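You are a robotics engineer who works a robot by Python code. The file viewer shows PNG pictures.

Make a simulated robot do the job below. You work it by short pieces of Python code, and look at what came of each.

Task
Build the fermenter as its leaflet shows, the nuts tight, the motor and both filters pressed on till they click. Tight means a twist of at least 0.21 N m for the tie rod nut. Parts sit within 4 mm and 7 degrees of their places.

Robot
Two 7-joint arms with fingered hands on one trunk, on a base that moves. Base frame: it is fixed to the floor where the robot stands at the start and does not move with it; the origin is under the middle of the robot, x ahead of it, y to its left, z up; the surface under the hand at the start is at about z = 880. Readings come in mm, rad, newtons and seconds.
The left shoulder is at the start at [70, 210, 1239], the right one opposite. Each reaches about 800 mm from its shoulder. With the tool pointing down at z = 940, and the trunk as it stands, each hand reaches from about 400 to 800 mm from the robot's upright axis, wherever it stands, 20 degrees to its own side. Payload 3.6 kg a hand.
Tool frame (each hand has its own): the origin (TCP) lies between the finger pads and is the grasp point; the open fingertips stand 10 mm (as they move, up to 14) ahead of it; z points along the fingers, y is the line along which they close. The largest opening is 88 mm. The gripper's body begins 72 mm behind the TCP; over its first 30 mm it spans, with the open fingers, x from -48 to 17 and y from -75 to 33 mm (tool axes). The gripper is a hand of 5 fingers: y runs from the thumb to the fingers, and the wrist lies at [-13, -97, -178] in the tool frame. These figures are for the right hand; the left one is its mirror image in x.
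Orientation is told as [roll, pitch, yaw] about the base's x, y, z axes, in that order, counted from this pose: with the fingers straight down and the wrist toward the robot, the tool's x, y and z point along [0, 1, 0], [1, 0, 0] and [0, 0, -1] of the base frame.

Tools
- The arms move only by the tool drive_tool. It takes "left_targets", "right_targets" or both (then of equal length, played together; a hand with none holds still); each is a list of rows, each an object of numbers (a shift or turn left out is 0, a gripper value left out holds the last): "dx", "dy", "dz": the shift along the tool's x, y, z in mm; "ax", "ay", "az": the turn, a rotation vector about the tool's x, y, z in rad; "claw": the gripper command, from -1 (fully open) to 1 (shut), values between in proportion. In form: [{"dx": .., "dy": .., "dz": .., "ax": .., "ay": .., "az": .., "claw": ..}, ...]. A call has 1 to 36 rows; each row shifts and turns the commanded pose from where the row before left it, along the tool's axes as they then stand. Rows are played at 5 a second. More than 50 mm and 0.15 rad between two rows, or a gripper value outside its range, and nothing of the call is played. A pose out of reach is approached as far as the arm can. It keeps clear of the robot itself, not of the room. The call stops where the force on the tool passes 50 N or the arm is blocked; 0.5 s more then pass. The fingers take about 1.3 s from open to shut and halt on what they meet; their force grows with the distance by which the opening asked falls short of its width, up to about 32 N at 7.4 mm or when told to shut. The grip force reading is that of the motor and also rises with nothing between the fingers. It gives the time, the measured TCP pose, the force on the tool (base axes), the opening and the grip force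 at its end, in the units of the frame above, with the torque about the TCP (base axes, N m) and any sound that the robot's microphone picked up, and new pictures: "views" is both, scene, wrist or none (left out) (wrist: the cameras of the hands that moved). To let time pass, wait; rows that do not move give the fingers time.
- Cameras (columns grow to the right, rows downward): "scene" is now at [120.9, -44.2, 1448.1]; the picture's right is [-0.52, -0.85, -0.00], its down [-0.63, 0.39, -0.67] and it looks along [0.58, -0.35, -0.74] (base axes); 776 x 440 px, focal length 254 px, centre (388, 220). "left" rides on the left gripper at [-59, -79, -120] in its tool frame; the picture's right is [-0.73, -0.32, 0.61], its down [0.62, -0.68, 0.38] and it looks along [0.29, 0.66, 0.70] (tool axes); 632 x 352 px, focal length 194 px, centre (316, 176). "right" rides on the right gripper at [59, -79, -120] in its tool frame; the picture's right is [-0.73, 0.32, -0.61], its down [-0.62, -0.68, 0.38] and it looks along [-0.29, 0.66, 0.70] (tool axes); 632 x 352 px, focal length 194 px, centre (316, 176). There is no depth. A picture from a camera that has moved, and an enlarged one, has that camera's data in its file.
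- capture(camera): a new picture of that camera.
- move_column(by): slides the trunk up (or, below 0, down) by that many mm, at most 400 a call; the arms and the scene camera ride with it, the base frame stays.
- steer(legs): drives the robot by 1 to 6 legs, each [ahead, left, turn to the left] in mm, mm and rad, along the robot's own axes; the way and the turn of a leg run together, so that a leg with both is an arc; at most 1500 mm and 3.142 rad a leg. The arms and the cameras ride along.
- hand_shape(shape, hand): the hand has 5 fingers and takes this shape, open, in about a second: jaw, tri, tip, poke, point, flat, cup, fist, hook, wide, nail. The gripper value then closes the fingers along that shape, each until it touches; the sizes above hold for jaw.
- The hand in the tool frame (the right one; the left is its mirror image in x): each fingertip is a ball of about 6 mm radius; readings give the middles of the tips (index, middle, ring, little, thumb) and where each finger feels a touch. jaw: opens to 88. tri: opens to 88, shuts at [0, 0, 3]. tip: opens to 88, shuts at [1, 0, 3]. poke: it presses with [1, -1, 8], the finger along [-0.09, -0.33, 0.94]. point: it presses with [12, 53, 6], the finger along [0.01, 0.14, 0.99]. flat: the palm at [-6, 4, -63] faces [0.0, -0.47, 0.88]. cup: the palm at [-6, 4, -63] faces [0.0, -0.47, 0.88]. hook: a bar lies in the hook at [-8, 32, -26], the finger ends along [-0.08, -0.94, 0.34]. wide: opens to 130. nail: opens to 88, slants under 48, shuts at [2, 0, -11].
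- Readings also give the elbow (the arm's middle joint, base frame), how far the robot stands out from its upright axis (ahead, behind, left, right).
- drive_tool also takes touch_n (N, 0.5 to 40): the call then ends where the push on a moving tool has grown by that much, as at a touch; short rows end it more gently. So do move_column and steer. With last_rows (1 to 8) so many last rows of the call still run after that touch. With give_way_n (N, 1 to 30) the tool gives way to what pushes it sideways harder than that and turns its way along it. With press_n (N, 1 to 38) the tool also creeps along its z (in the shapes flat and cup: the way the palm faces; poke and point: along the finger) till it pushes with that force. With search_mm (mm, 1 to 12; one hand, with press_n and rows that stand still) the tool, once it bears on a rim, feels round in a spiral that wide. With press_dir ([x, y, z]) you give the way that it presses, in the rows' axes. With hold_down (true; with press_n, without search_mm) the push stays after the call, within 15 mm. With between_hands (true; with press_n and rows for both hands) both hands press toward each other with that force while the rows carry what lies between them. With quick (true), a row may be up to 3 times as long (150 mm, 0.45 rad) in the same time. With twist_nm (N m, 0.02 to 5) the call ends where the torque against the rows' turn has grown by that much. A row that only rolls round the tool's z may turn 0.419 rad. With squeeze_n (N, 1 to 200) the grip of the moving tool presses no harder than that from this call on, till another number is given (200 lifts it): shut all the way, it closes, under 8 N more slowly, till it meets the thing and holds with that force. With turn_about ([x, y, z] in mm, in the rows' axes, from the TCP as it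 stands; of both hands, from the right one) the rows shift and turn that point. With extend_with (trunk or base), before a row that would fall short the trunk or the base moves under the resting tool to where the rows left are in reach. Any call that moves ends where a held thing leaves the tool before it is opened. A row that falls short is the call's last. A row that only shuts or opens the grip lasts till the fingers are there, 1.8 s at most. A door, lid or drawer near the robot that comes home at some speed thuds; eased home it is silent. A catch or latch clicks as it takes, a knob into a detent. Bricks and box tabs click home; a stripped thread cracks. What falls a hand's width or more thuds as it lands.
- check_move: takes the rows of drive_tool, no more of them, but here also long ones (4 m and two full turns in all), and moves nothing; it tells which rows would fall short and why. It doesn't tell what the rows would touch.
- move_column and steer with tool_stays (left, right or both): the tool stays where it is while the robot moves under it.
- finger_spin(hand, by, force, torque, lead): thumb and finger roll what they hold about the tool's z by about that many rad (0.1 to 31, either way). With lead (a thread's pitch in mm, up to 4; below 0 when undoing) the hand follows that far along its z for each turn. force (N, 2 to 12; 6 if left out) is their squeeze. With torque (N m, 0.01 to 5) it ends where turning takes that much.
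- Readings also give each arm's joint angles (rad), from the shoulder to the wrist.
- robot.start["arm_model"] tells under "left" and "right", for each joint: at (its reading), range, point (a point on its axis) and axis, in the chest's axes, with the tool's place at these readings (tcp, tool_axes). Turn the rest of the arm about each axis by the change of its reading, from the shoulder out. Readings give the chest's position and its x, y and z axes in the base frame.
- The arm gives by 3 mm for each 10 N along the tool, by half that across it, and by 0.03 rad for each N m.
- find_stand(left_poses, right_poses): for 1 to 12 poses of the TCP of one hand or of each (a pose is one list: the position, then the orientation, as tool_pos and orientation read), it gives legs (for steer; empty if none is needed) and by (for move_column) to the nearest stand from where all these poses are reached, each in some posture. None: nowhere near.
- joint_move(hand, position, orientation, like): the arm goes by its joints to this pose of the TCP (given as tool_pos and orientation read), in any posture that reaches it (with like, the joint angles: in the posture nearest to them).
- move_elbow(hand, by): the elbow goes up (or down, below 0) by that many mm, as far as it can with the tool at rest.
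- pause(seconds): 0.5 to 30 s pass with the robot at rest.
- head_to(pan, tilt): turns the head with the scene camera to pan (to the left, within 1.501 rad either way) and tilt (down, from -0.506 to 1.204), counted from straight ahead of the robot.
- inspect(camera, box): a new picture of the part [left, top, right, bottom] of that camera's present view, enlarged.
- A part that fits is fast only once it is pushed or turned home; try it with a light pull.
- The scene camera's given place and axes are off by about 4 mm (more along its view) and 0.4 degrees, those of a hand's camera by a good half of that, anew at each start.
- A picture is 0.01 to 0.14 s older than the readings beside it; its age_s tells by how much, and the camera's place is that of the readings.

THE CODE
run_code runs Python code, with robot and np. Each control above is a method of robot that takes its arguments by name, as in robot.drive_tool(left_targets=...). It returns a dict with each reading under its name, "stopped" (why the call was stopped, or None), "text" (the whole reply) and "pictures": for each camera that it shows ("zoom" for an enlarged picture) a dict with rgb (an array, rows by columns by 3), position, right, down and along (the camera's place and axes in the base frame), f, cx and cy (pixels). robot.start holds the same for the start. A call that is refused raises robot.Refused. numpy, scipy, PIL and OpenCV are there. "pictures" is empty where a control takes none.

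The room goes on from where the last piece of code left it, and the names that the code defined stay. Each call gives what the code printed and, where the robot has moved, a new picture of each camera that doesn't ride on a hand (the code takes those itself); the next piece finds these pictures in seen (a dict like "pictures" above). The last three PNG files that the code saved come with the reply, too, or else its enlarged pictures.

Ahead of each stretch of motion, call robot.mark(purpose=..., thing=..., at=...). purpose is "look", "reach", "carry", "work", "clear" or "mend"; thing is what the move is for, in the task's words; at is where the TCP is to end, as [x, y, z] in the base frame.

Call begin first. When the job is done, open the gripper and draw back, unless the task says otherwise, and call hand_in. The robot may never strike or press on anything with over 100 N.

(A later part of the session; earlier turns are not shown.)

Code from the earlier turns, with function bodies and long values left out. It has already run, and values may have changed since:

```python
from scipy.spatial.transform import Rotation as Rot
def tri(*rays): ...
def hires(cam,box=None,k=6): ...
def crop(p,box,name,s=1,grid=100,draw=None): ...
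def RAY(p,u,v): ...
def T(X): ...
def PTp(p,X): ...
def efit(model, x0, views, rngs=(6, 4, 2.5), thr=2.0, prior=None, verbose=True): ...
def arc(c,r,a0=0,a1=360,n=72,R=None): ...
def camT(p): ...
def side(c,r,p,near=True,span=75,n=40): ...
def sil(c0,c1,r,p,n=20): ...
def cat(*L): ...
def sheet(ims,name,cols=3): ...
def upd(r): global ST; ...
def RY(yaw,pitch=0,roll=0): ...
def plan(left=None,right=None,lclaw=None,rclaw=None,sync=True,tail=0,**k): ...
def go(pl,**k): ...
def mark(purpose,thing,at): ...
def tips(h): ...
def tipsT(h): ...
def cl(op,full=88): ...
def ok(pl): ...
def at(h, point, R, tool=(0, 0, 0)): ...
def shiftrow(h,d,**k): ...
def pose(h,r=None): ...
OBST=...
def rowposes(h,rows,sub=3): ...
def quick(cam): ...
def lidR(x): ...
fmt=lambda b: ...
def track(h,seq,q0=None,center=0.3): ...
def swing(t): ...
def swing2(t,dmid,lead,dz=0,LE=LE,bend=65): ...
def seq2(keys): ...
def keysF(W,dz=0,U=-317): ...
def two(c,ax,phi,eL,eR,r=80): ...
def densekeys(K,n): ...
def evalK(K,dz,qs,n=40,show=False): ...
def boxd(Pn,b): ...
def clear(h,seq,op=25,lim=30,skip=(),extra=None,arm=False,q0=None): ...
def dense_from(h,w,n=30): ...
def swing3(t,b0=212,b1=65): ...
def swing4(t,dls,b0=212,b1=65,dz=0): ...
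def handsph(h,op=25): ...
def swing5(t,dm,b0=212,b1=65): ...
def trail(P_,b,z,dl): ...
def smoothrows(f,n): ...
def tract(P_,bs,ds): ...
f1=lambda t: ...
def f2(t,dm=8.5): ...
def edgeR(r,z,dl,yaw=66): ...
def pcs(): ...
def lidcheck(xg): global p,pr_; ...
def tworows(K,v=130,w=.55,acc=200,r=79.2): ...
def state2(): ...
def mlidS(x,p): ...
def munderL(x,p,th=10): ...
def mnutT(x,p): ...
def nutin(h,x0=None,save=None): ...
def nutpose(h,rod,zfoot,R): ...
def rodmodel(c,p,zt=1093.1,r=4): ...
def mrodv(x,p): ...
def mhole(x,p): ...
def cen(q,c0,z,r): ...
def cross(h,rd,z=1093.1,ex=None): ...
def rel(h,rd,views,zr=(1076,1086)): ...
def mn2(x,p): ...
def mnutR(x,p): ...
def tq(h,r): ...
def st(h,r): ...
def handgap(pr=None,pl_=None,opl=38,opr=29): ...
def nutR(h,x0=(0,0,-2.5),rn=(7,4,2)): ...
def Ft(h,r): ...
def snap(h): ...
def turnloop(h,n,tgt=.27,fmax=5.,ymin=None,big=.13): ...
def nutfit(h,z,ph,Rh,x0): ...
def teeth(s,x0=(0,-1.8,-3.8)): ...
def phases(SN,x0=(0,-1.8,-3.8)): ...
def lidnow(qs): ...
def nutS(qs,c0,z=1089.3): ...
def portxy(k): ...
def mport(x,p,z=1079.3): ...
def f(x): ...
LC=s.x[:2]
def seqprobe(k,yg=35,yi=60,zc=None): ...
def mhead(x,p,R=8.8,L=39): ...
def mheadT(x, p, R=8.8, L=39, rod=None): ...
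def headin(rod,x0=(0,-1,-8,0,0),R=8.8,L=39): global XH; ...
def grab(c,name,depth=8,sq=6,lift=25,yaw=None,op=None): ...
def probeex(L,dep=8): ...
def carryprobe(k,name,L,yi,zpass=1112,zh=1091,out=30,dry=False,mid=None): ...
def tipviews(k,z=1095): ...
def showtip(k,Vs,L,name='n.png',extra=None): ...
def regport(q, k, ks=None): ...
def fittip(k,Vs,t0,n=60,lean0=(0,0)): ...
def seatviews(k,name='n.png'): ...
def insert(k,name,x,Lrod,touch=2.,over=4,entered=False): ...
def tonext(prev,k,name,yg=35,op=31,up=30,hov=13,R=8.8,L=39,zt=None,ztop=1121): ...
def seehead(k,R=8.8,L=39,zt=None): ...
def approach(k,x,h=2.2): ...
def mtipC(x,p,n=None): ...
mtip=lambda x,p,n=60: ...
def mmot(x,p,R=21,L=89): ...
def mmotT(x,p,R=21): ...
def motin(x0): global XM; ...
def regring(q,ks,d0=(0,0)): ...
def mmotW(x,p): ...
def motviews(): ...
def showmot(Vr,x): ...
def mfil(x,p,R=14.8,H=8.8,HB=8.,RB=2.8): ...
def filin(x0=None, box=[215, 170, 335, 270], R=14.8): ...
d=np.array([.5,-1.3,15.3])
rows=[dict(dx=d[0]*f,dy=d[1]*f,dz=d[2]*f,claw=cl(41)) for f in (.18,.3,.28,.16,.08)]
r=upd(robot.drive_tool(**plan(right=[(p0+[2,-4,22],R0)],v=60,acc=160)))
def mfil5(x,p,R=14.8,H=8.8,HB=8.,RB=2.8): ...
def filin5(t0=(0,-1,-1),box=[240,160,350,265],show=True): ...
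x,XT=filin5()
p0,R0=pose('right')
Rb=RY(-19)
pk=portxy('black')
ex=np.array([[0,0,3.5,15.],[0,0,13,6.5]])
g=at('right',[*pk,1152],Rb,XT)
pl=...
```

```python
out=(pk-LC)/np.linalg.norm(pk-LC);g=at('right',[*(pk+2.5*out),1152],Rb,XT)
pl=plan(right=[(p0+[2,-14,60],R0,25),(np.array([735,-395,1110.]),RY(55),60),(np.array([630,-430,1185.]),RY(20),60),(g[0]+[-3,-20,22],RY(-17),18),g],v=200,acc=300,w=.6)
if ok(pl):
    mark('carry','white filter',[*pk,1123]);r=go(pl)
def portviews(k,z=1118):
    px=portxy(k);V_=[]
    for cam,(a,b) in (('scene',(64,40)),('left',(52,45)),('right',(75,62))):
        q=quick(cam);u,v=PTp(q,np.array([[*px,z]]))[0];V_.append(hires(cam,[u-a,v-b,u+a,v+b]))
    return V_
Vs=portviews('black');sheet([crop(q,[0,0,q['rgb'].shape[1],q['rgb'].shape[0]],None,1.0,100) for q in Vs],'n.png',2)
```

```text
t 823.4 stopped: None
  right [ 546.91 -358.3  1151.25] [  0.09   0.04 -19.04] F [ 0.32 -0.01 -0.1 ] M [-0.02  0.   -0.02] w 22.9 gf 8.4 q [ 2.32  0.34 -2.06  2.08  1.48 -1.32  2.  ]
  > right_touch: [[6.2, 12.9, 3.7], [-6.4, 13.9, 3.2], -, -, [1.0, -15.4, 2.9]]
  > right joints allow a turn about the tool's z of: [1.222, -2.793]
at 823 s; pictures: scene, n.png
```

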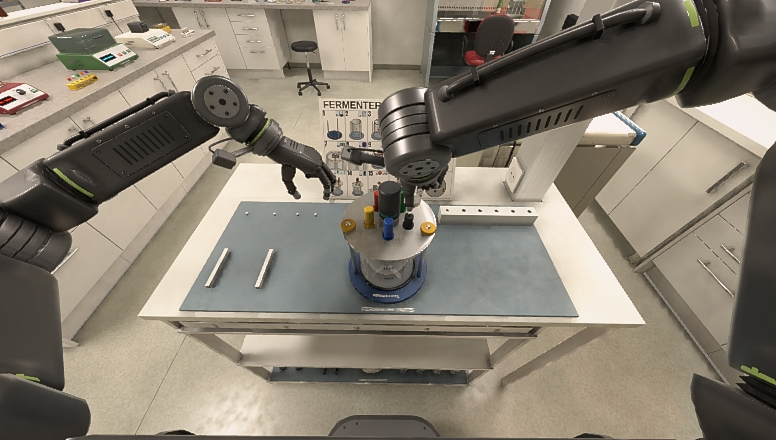

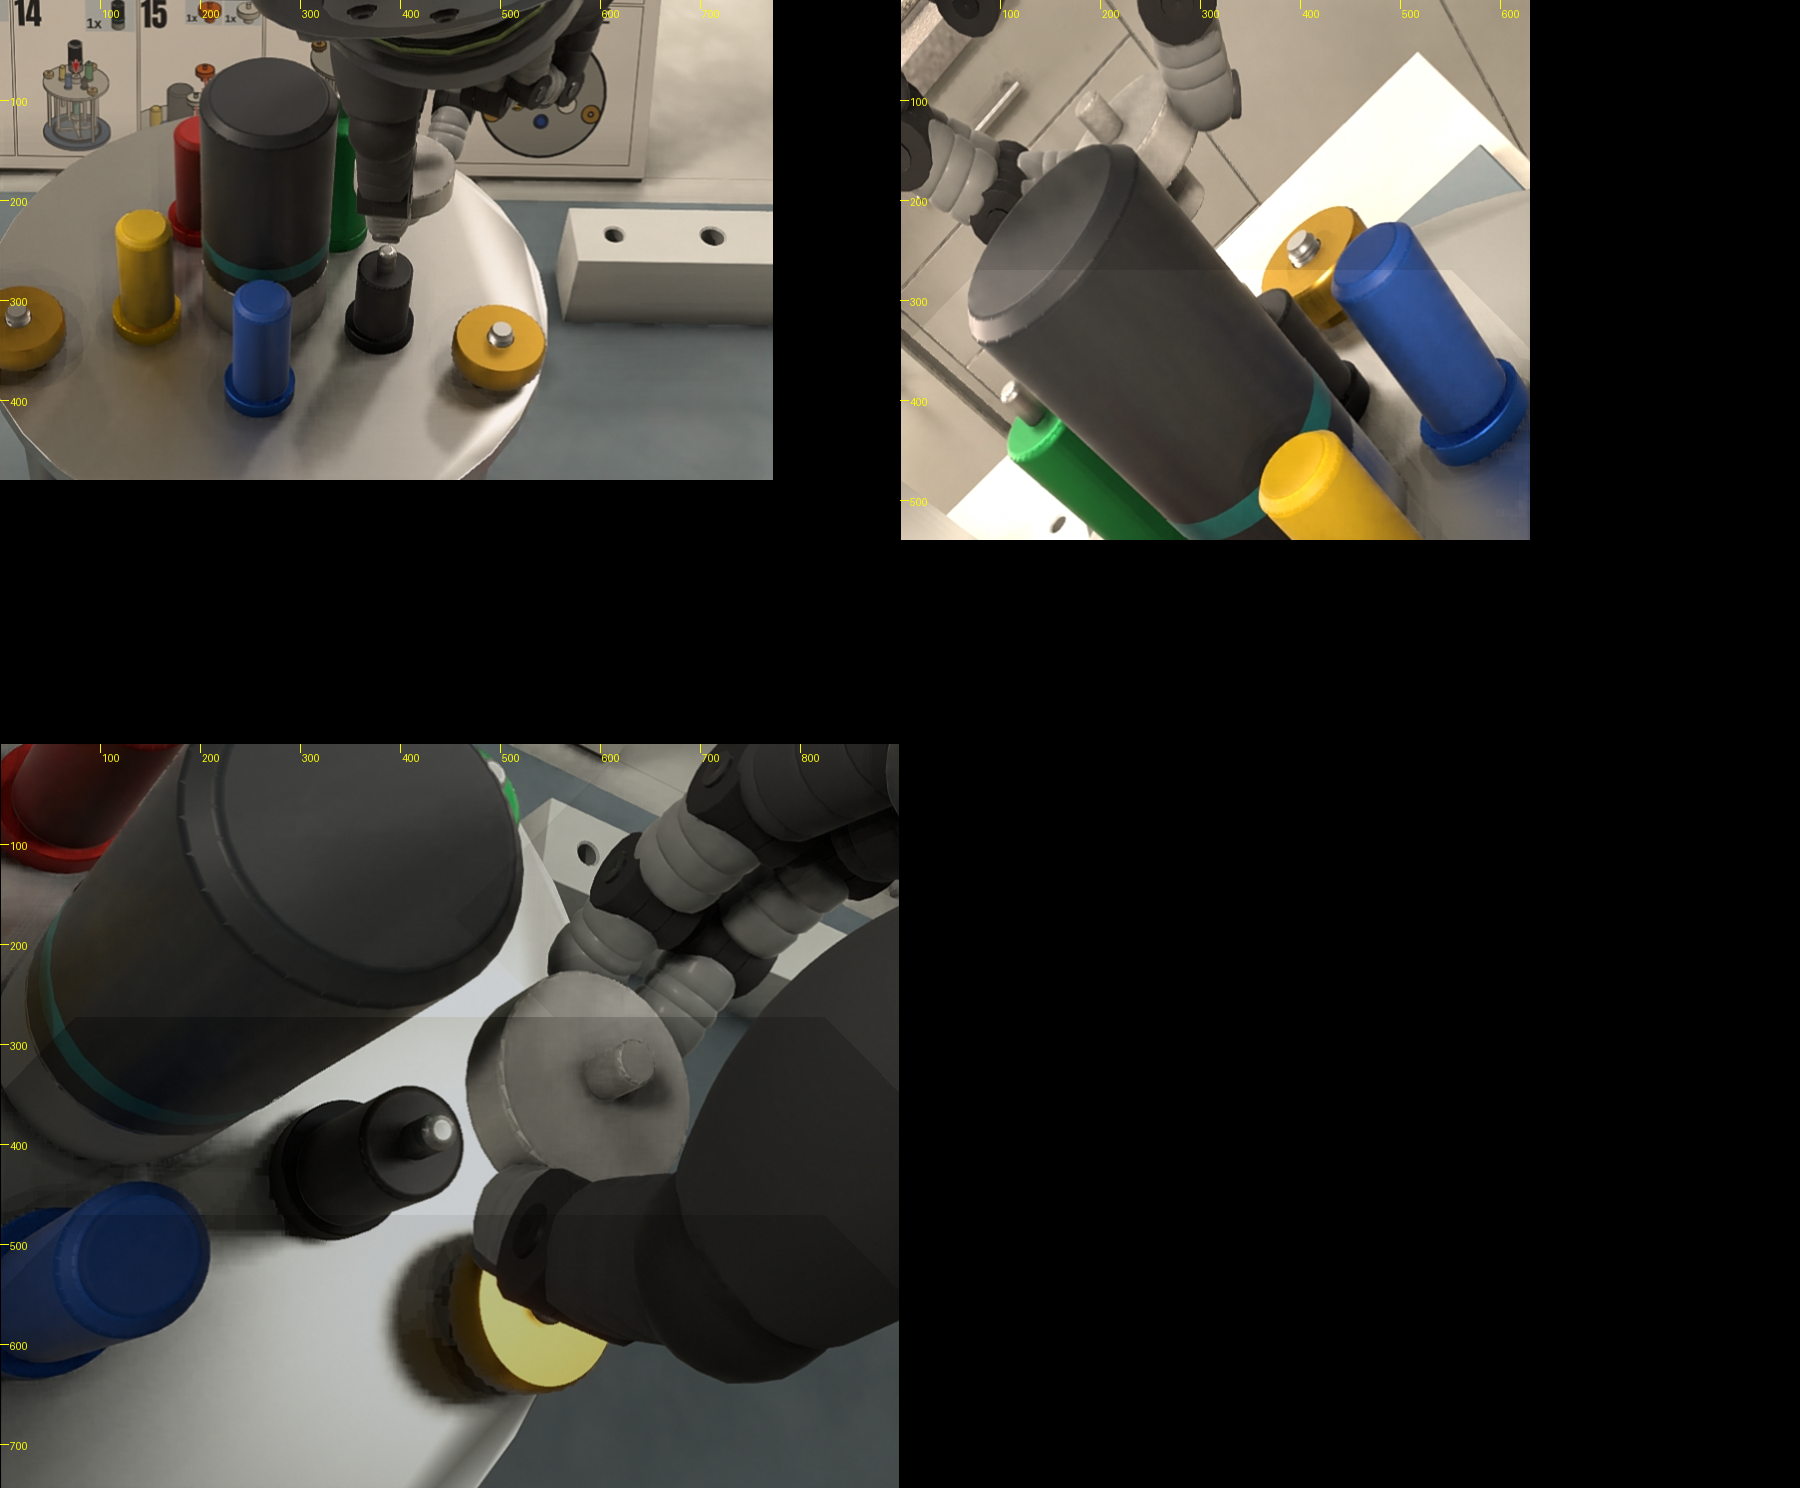

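```python
Vr=[regring(Vs[0],('blue','yellow','black')),regring(Vs[1],('blue',),(1.4,0.5)),regring(Vs[2],('black',))]
# triangulate the barb top and the filter's upper barb top
def triq(*a):
    X,e=tri(*[RAY(q,u,v) for q,u,v in a]);return T(X),e
print('barb',triq((Vr[0],387,250),(Vr[2],442,386)))
print('ftop',triq((Vr[1],187,99),(Vr[2],632,318)))
ims=[crop(Vr[0],[300,100,500,360],None,3.4,20),crop(Vr[1],[130,40,400,330],None,3,20),crop(Vr[2],[260,300,520,520],None,3.4,20)]
sheet(ims,'n.png',2)
```

```text
n 70 inl 0.97 med 0.19 [-0.07 -0.12]
  n 21 inl 1.00 med 0.14 [0.73 0.73]
  n 21 inl 0.95 med 0.28 [-0.17 -0.82]
barb (array([ 548.1 , -354.84, 1113.55]), array([0.15, 0.15]))
ftop (array([ 546.84, -356.78, 1159.57]), array([0.41, 0.41]))
at 823 s; pictures: n.png
```

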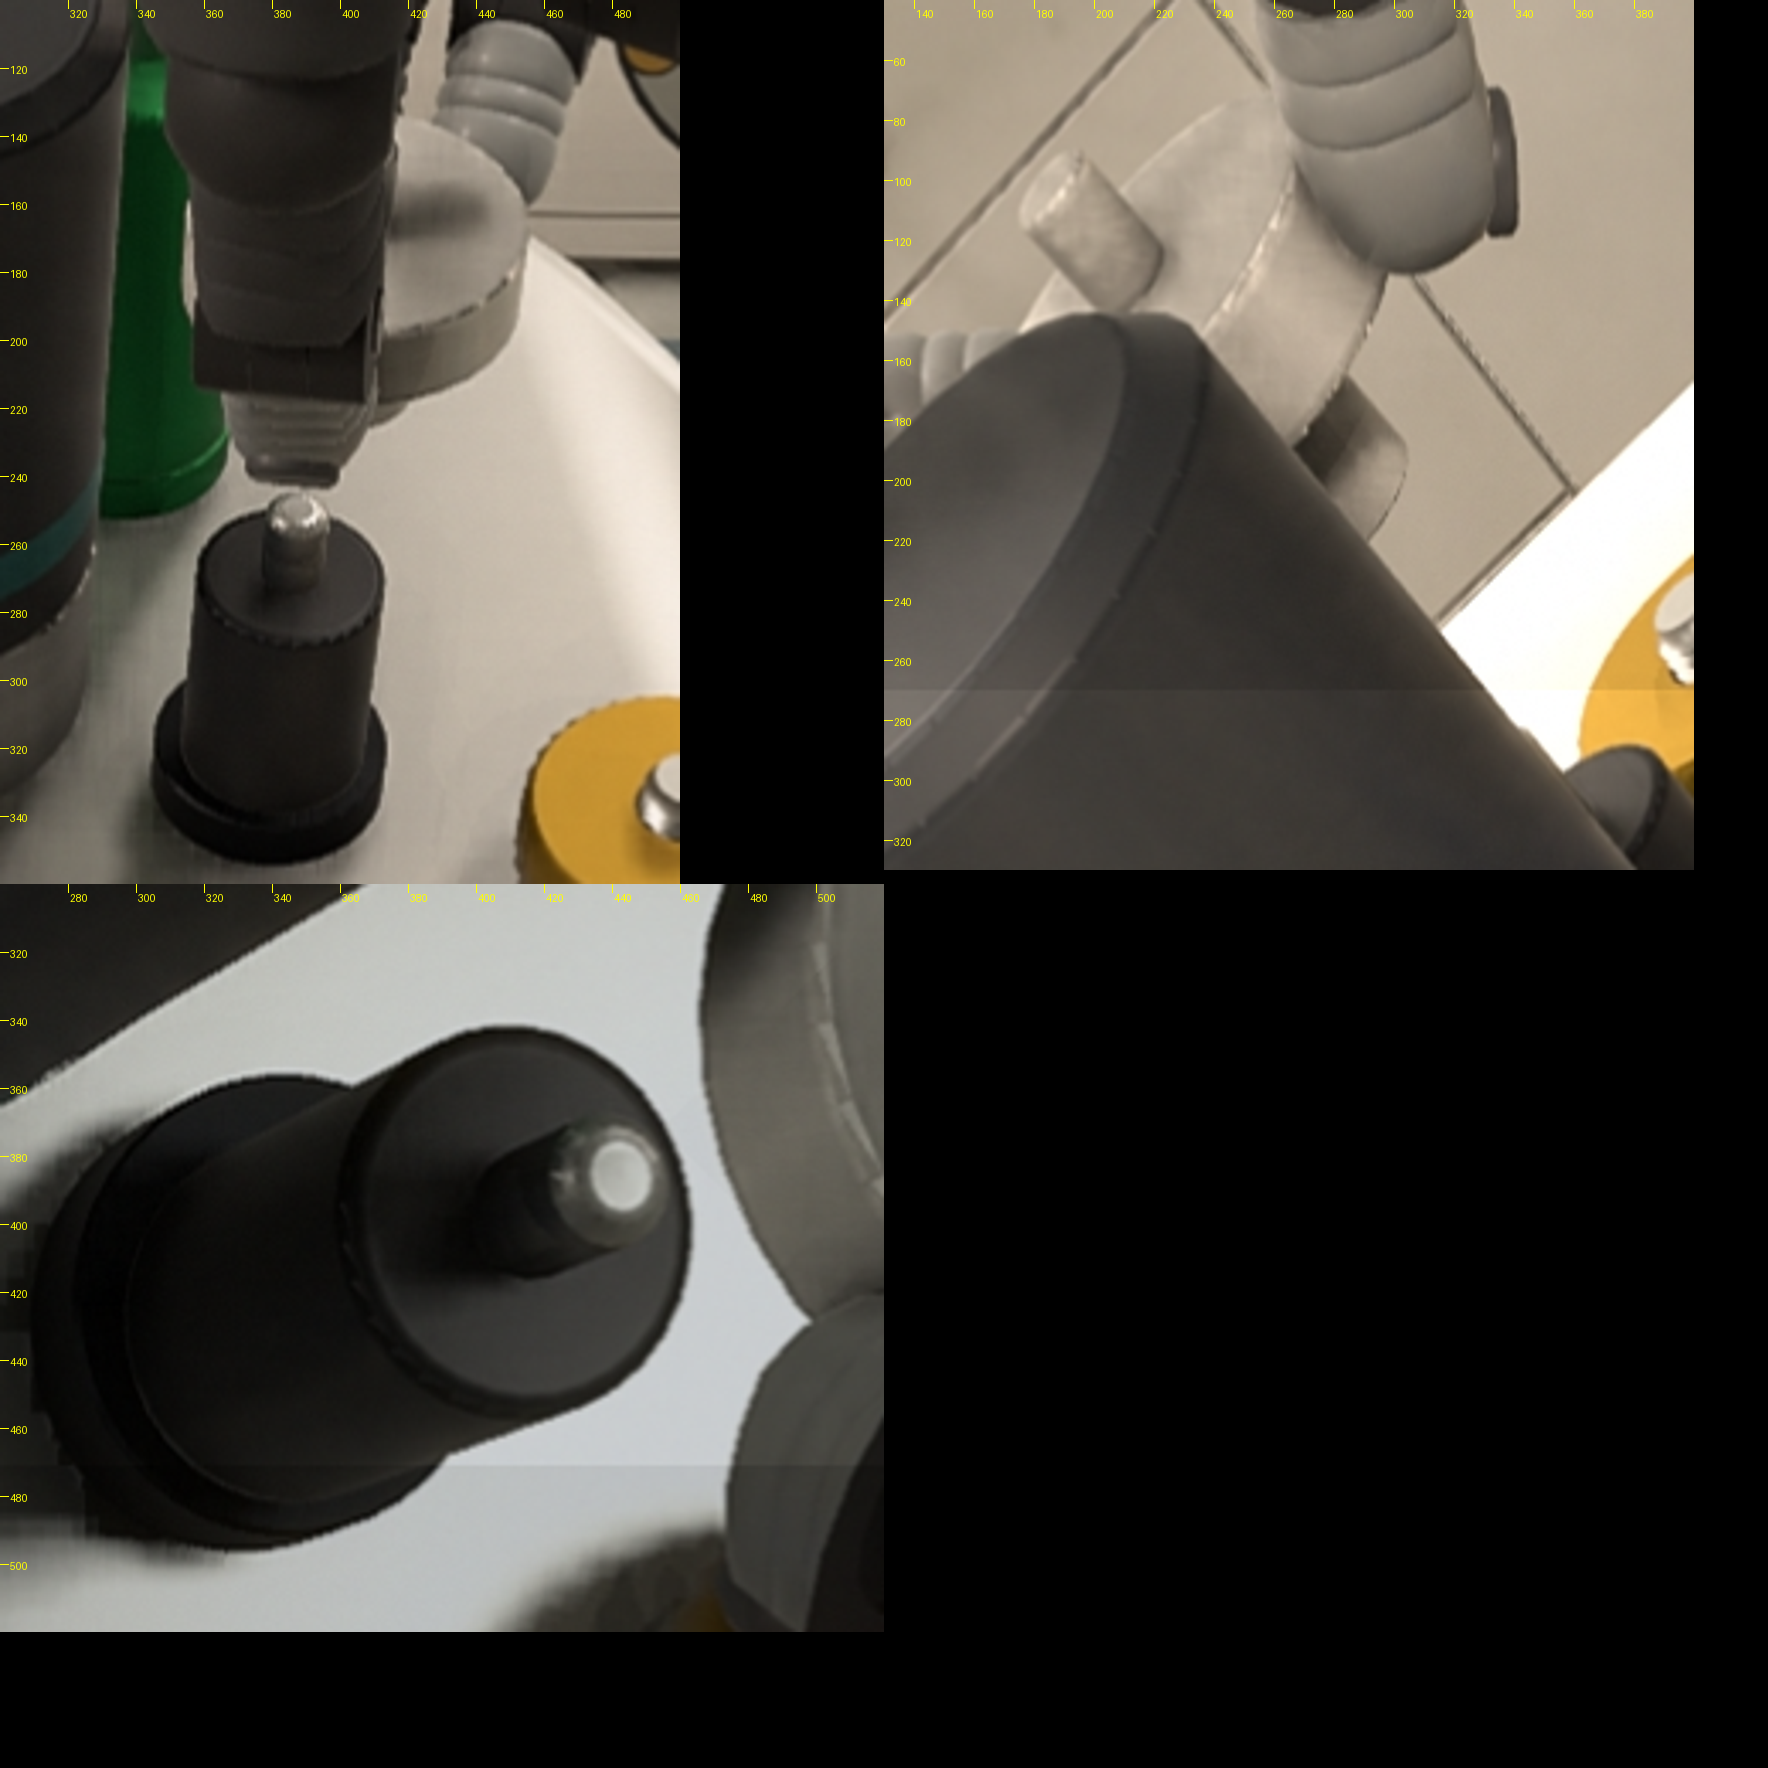

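```python
def mfilS(x,p,R=14.8,H=8.8,HB=8.,RB=2.8,RS=6.3,LS=10.):
    c=np.array(x[:3]);Rm=Rot.from_rotvec([-x[4],x[3],0]).as_matrix();ax=Rm[:,2]
    if len(x)>5: RS,LS=x[5],x[6]
    d=Rm.T@(camT(p)-c);a=np.degrees(np.arctan2(d[1],d[0]))
    parts=[arc(c,R,n=60,R=Rm),arc(c-H*ax,R,a-80,a+80,36,R=Rm),arc(c+HB*ax,RB,n=16,R=Rm)]
    if p['cam']!='right': parts+=[arc(c-(H+LS)*ax,RS,a-80,a+80,20,R=Rm),sil(c-(H+LS)*ax,c-(H+LS-4)*ax,RS,p,6),sil(c+2*ax,c+HB*ax,RB,p,6),sil(c-H*ax,c,R,p,6)]
    return cat(*parts)
def showfil(x,Vr,extra=None):
    ims=[]
    for q,s in zip(Vr,(3.6,3,2)):
        u,v=PTp(q,(np.array(x[:3])-[0,0,14])[None])[0];h_=400/s
        dr=[(PTp(q,mfilS(x,q)[0]),(255,0,255))]+([] if extra is None else [(PTp(q,extra),(0,255,0))])
        ims.append(crop(q,[u-h_,v-h_,u+h_,v+h_],None,s,20,draw=dr))
    sheet(ims,'n.png',2)
BK=np.array([548.1,-354.84,1113.5])
x=efit(mfilS,[546.84,-356.8,1151.6,0,0,6.3,10],Vr,rngs=(6,4,3,2),prior=[2,2,2,.1,.1,1.5,2],thr=1)
def sock(x,LS=None):
    ax=np.array([x[3],x[4],1.]);ax/=np.linalg.norm(ax);return np.array(x[:3])-(8.8+(LS or x[6]))*ax
print('lean',np.degrees(x[3:5]),'socket mouth',sock(x),'to go',BK-sock(x),'tcp',pose('right')[0])
showfil(x,Vr,arc(BK,1.5,n=12)[0]);_=filin5(show=False)
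```

```text
n 280 inl 0.79 med 0.55 [ 547.09 -357.48 1151.51   -0.      0.01    7.27   10.82]
lean [-0.12  0.55] socket mouth [ 547.13 -357.67 1131.89] to go [  0.97   2.83 -18.39] tcp [ 546.91 -358.3  1151.25]
  n 88 inl 0.86 med 0.28 [ 546.5  -357.6  1153.2     0.05   -0.01]
 in tool [ 0.53 -0.61 -1.95] lean T deg [ 2.98 -0.81] lean tool [0.29 3.05] [[6.3, 16.7, 3.3], [-7.2, 16.2, 3.5], [-0.3, -18.7, 2.5]]
at 823 s; pictures: n.png
```

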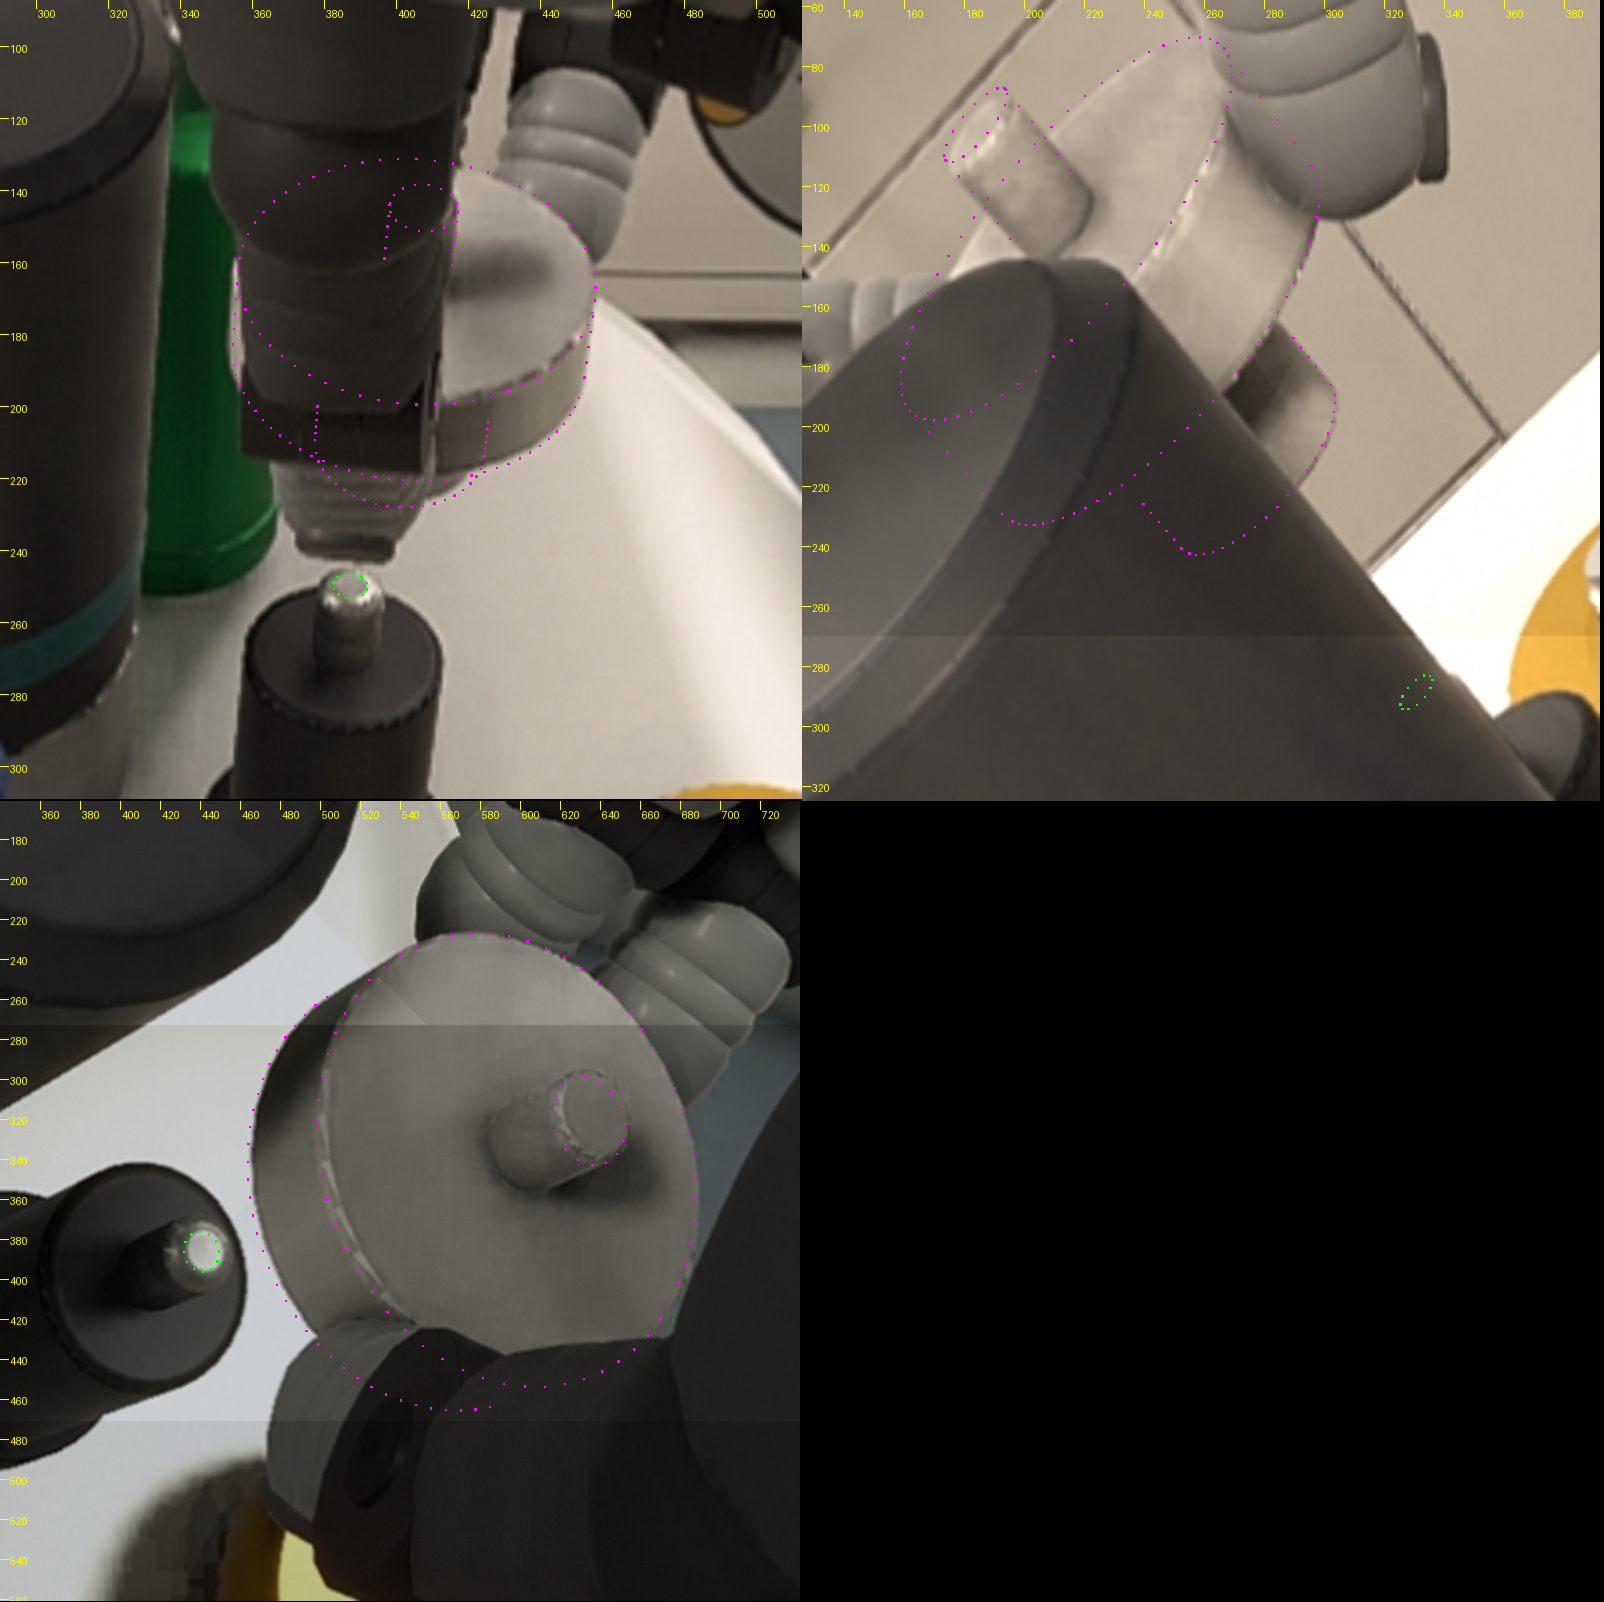

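```python
XS=x.copy();d=BK-sock(x)+[0,0,2.2]
r=upd(robot.drive_tool(right_targets=[shiftrow('right',d*f) for f in (.12,.26,.3,.22,.1)]));st('right',r)
def meas(k,x0,regs,bk):
    global Vs,Vr
    Vs=portviews(k,bk[2]);Vr=[regring(Vs[i],*regs[i]) for i in range(3)]
    x=efit(mfilS,x0,Vr,rngs=(12,8,5,3,2),prior=[2,2,2,.1,.1,.05,.05],thr=1)
    print('lean',np.degrees(x[3:5]),'socket mouth',sock(x),'to go',bk-sock(x),'tcp',pose('right')[0]);showfil(x,Vr,arc(bk,1.5,n=12)[0]);return x
RGK=[(('blue','yellow','black'),),(('blue',),(.8,.7)),(('black',),)]
x=meas('black',[*(XS[:3]+d),*XS[3:]],RGK,BK)
```

```text
tq -0.000 F [ 0.2 -0.2  0.5] w 22.9 gf 7.5 yaw -19.1 [[6.3, 16.7, 3.3], [-7.2, 16.2, 3.5], [-21.2, -4.1, -55.0], [-0.3, -18.7, 2.5]] None
  n 69 inl 0.97 med 0.21 [-0.06 -0.07]
  n 23 inl 1.00 med 0.13 [0.64 0.85]
  n 22 inl 1.00 med 0.21 [ 0.02 -0.72]
  n 282 inl 0.83 med 0.48 [ 548.36 -355.21 1135.23    0.01    0.      7.24   10.82]
lean [0.46 0.07] socket mouth [ 548.21 -355.23 1115.61] to go [-0.11  0.39 -2.11] tcp [ 548.21 -355.93 1134.72]
at 825 s; pictures: scene, n.png
```

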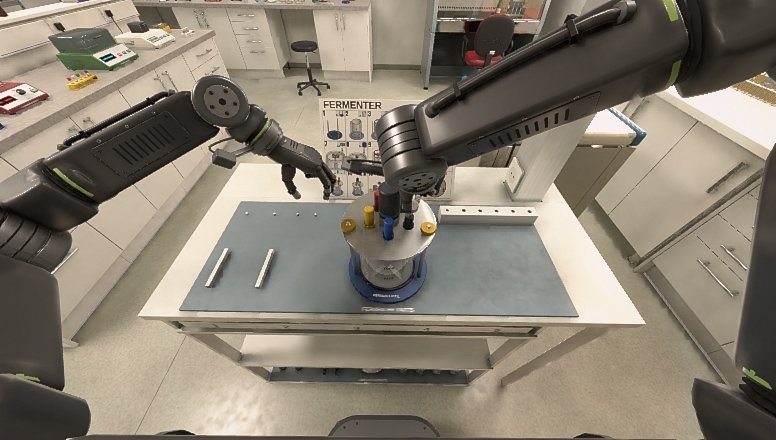

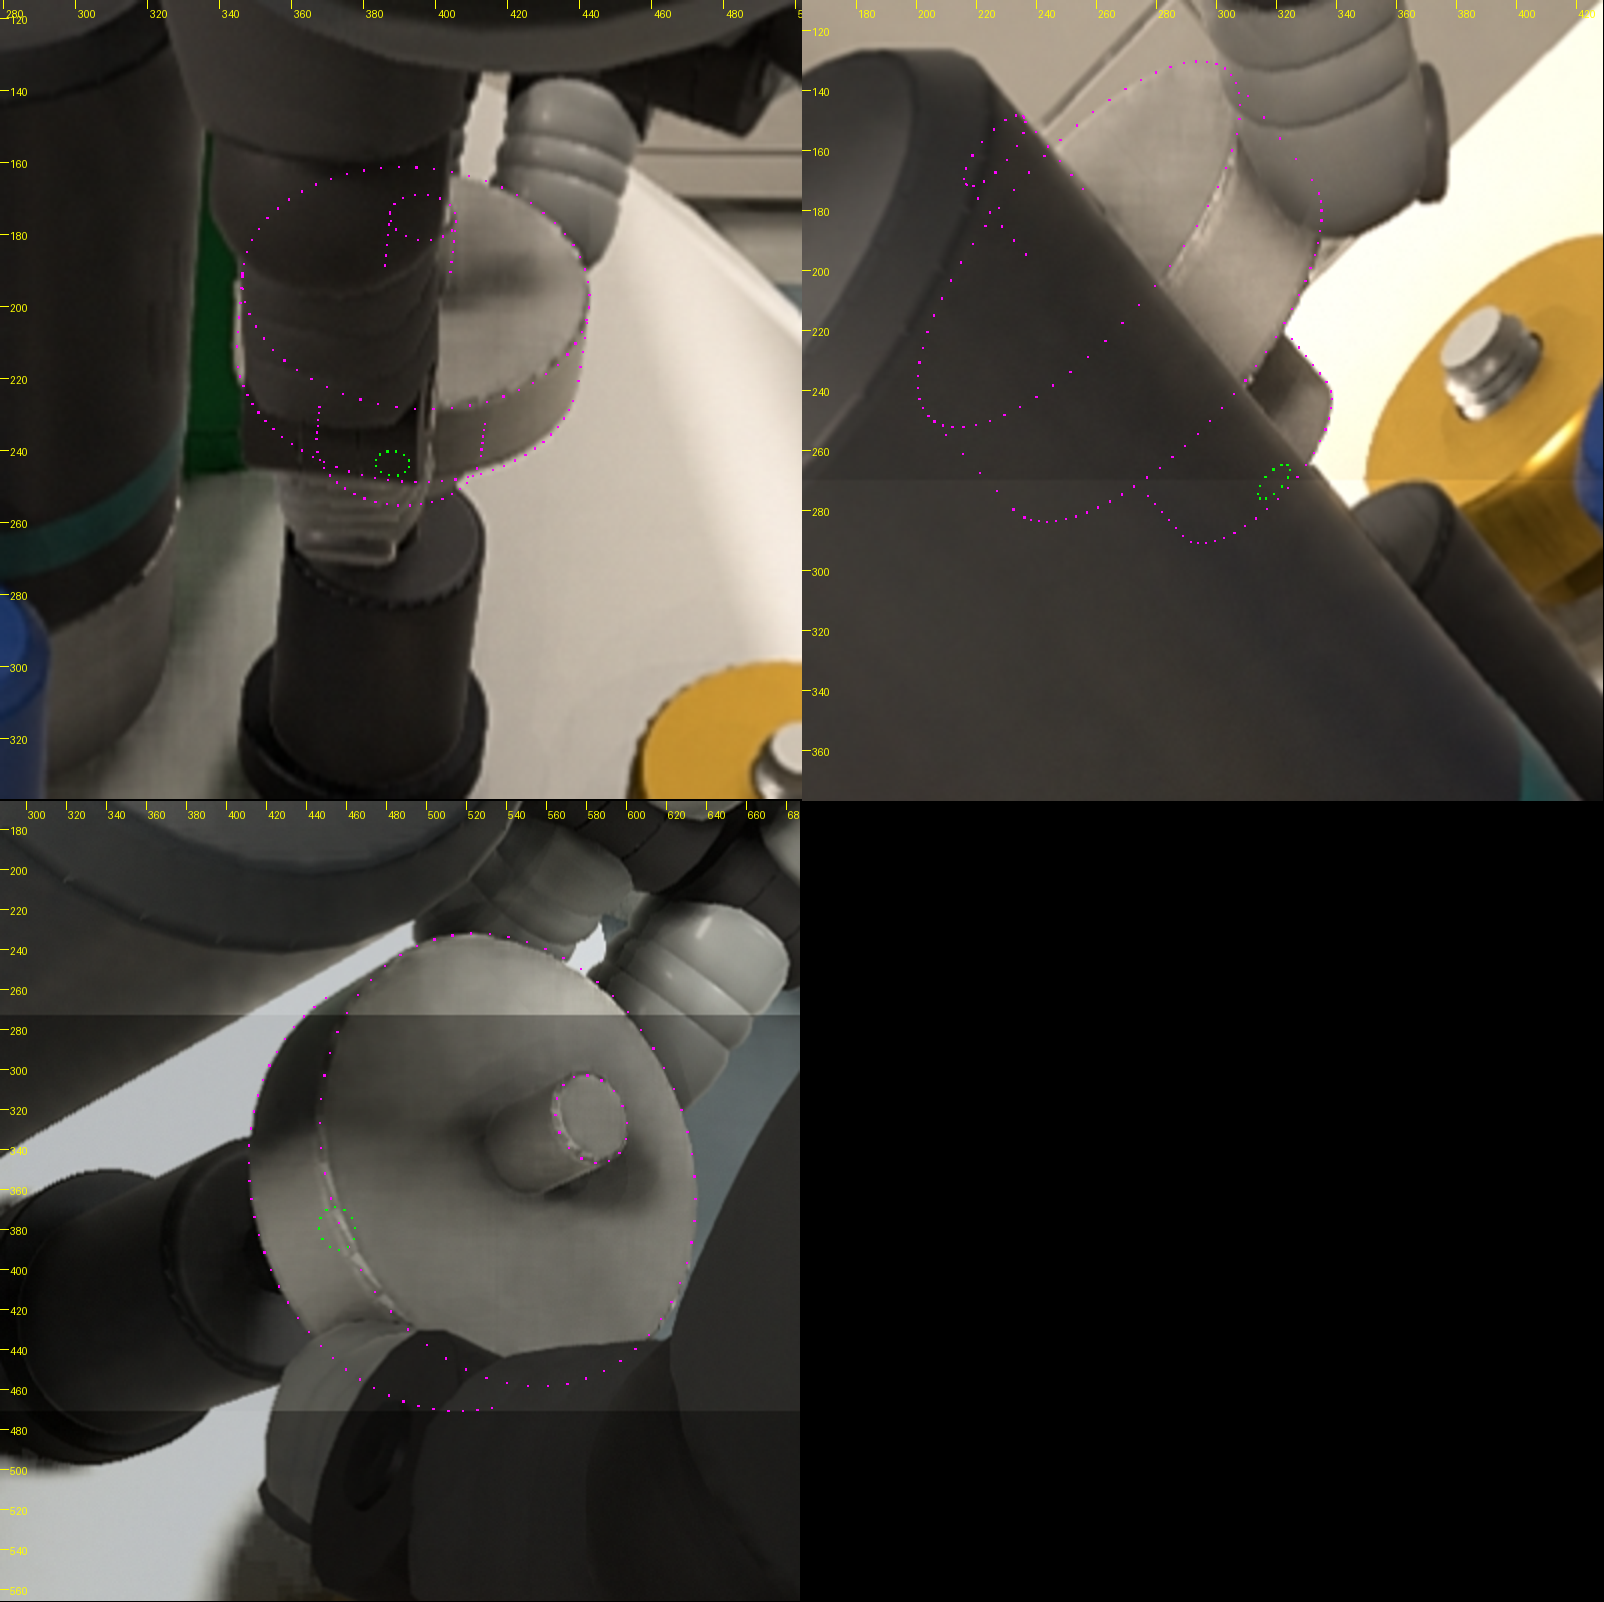

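```python
XS=x.copy();d=BK-sock(x);p0,R0=pose('right')
rows=[shiftrow('right',[d[0],d[1],-1.])]+[dict(dz=1.2)]*11
r=upd(robot.drive_tool(right_targets=rows,touch_n=2.2));st('right',r);print(pose('right')[0]-p0,r.get('heard'),r['right_touch'])
x=meas('black',[*(XS[:3]+pose('right')[0]-p0),*XS[3:]],RGK,BK)
```

```text
tq -0.050 F [ 0.2  0.5 -0.5] w 23.0 gf 7.4 yaw -19.1 [[6.3, 16.7, 3.3], [-7.2, 16.2, 3.5], [-21.2, -4.1, -55.0], [-0.3, -18.7, 2.5]] stopped in row 6 (right hand): the force on the tool changed by as much as was asked; the commanded pose now lies on the row's line, as far along as the tool got
[ 0.73  0.15 -3.55] None [[7.0, 13.2, 3.2], [-5.5, 12.6, 2.8], None, None, [0.9, -14.0, 3.2]]
  n 70 inl 0.96 med 0.24 [-0.16 -0.09]
  n 22 inl 1.00 med 0.11 [0.74 0.89]
  n 21 inl 0.86 med 0.43 [-0.41  0.46]
  n 244 inl 0.84 med 0.48 [ 548.44 -353.63 1131.08   -0.02    0.04    7.73   10.81]
lean [-1.27  2.14] socket mouth [ 548.87 -354.37 1111.49] to go [-0.77 -0.47  2.01] tcp [ 548.94 -355.78 1131.17]
at 826 s; pictures: scene, n.png
```

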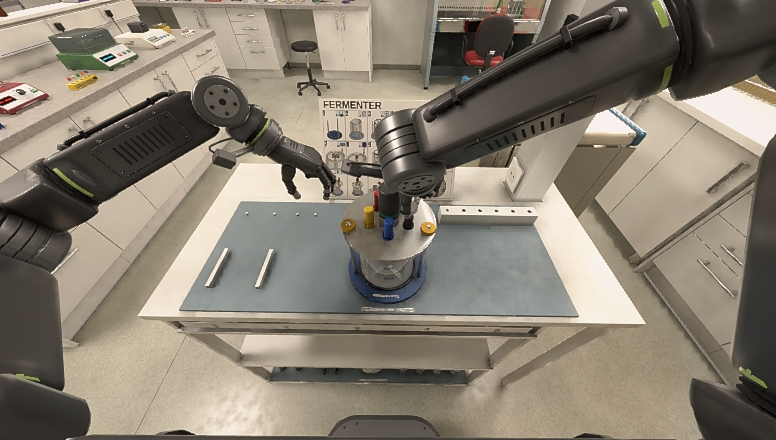

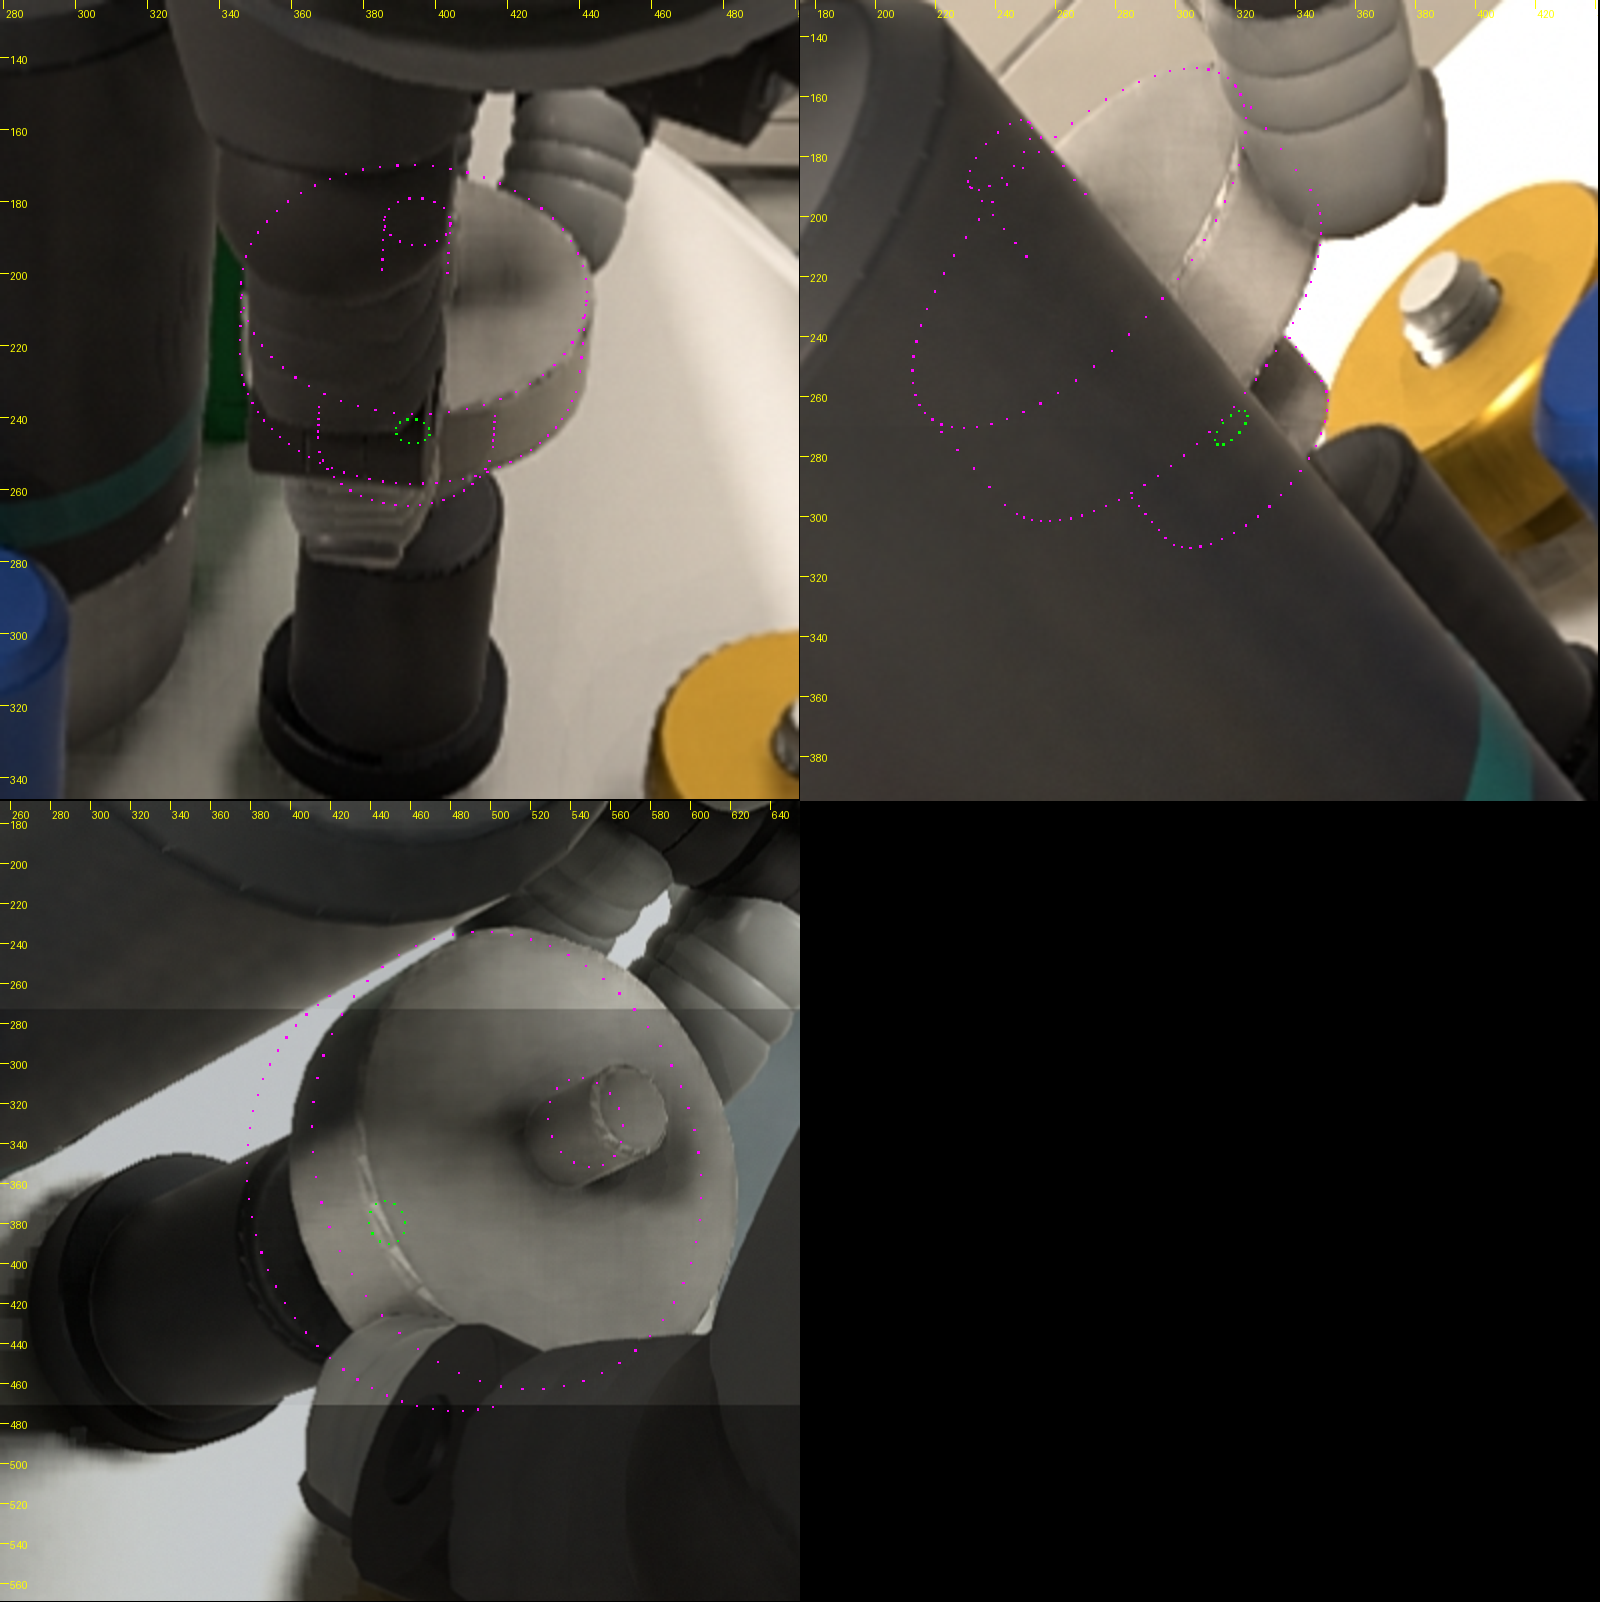

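```python
def regfix(q,d,z=1079.3):
    q=dict(q);e=PTp(q,np.array([[*(LC+d),z]]))[0]-PTp(q,np.array([[*LC,z]]))[0];q['cx']+=e[0];q['cy']+=e[1];return q
for d0 in ((0,-.8),(0,-1.6),(-.6,-1.2)):
    qq=regring(Vs[2],('black',),d0)
Vr[2]=regring(Vs[2],('black',),(0,-1.2))
x=efit(mfilS,[548.8,-355.2,1131.5,0,0,7.25,10.8],Vr,rngs=(8,5,3,2),prior=[2,2,2,.1,.1,.01,.01],thr=1)
print('lean',np.degrees(x[3:5]),'mouth',sock(x),'to go',BK-sock(x))
# sparger head top
mh=lambda y,p:cat(side(np.array([y[0],y[1],1104.5]),9,p,True,80,24),sil([*y[2:4],1084],[y[0],y[1],1102],9,p,10))
y=efit(mh,[548.3,-354.8,548.8,-354.7],Vr,rngs=(5,3,2),prior=[2,2,2,2],thr=1)
showfil(x,Vr,np.vstack([arc(BK,1.5,n=12)[0],arc([y[0],y[1],1104.5],9,n=40)[0]]));_=filin5(show=False)
```

```text
n 18 inl 0.94 med 0.28 [-0.29 -0.77]
  n 15 inl 0.87 med 0.59 [-0.11 -1.57]
  n 15 inl 0.87 med 0.57 [-0.16 -1.52]
  n 17 inl 0.94 med 0.48 [-0.24 -0.97]
  n 242 inl 0.86 med 0.45 [ 549.43 -355.03 1131.35    0.01   -0.01    7.25   10.8 ]
lean [ 0.66 -0.76] mouth [ 549.2  -354.77 1111.76] to go [-1.1  -0.07  1.74]
  n 89 inl 0.92 med 0.31 [ 548.83 -355.09  548.11 -354.62]
  n 79 inl 0.90 med 0.32 [ 548.79 -355.12 1132.8     0.05    0.01]
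 in tool [ 0.57 -0.36 -1.63] lean T deg [3.11 0.68] lean tool [1.73 2.82] [[6.3, 16.7, 3.3], [-7.2, 16.2, 3.5], [-0.3, -18.7, 2.5]]
at 826 s; pictures: n.png
```

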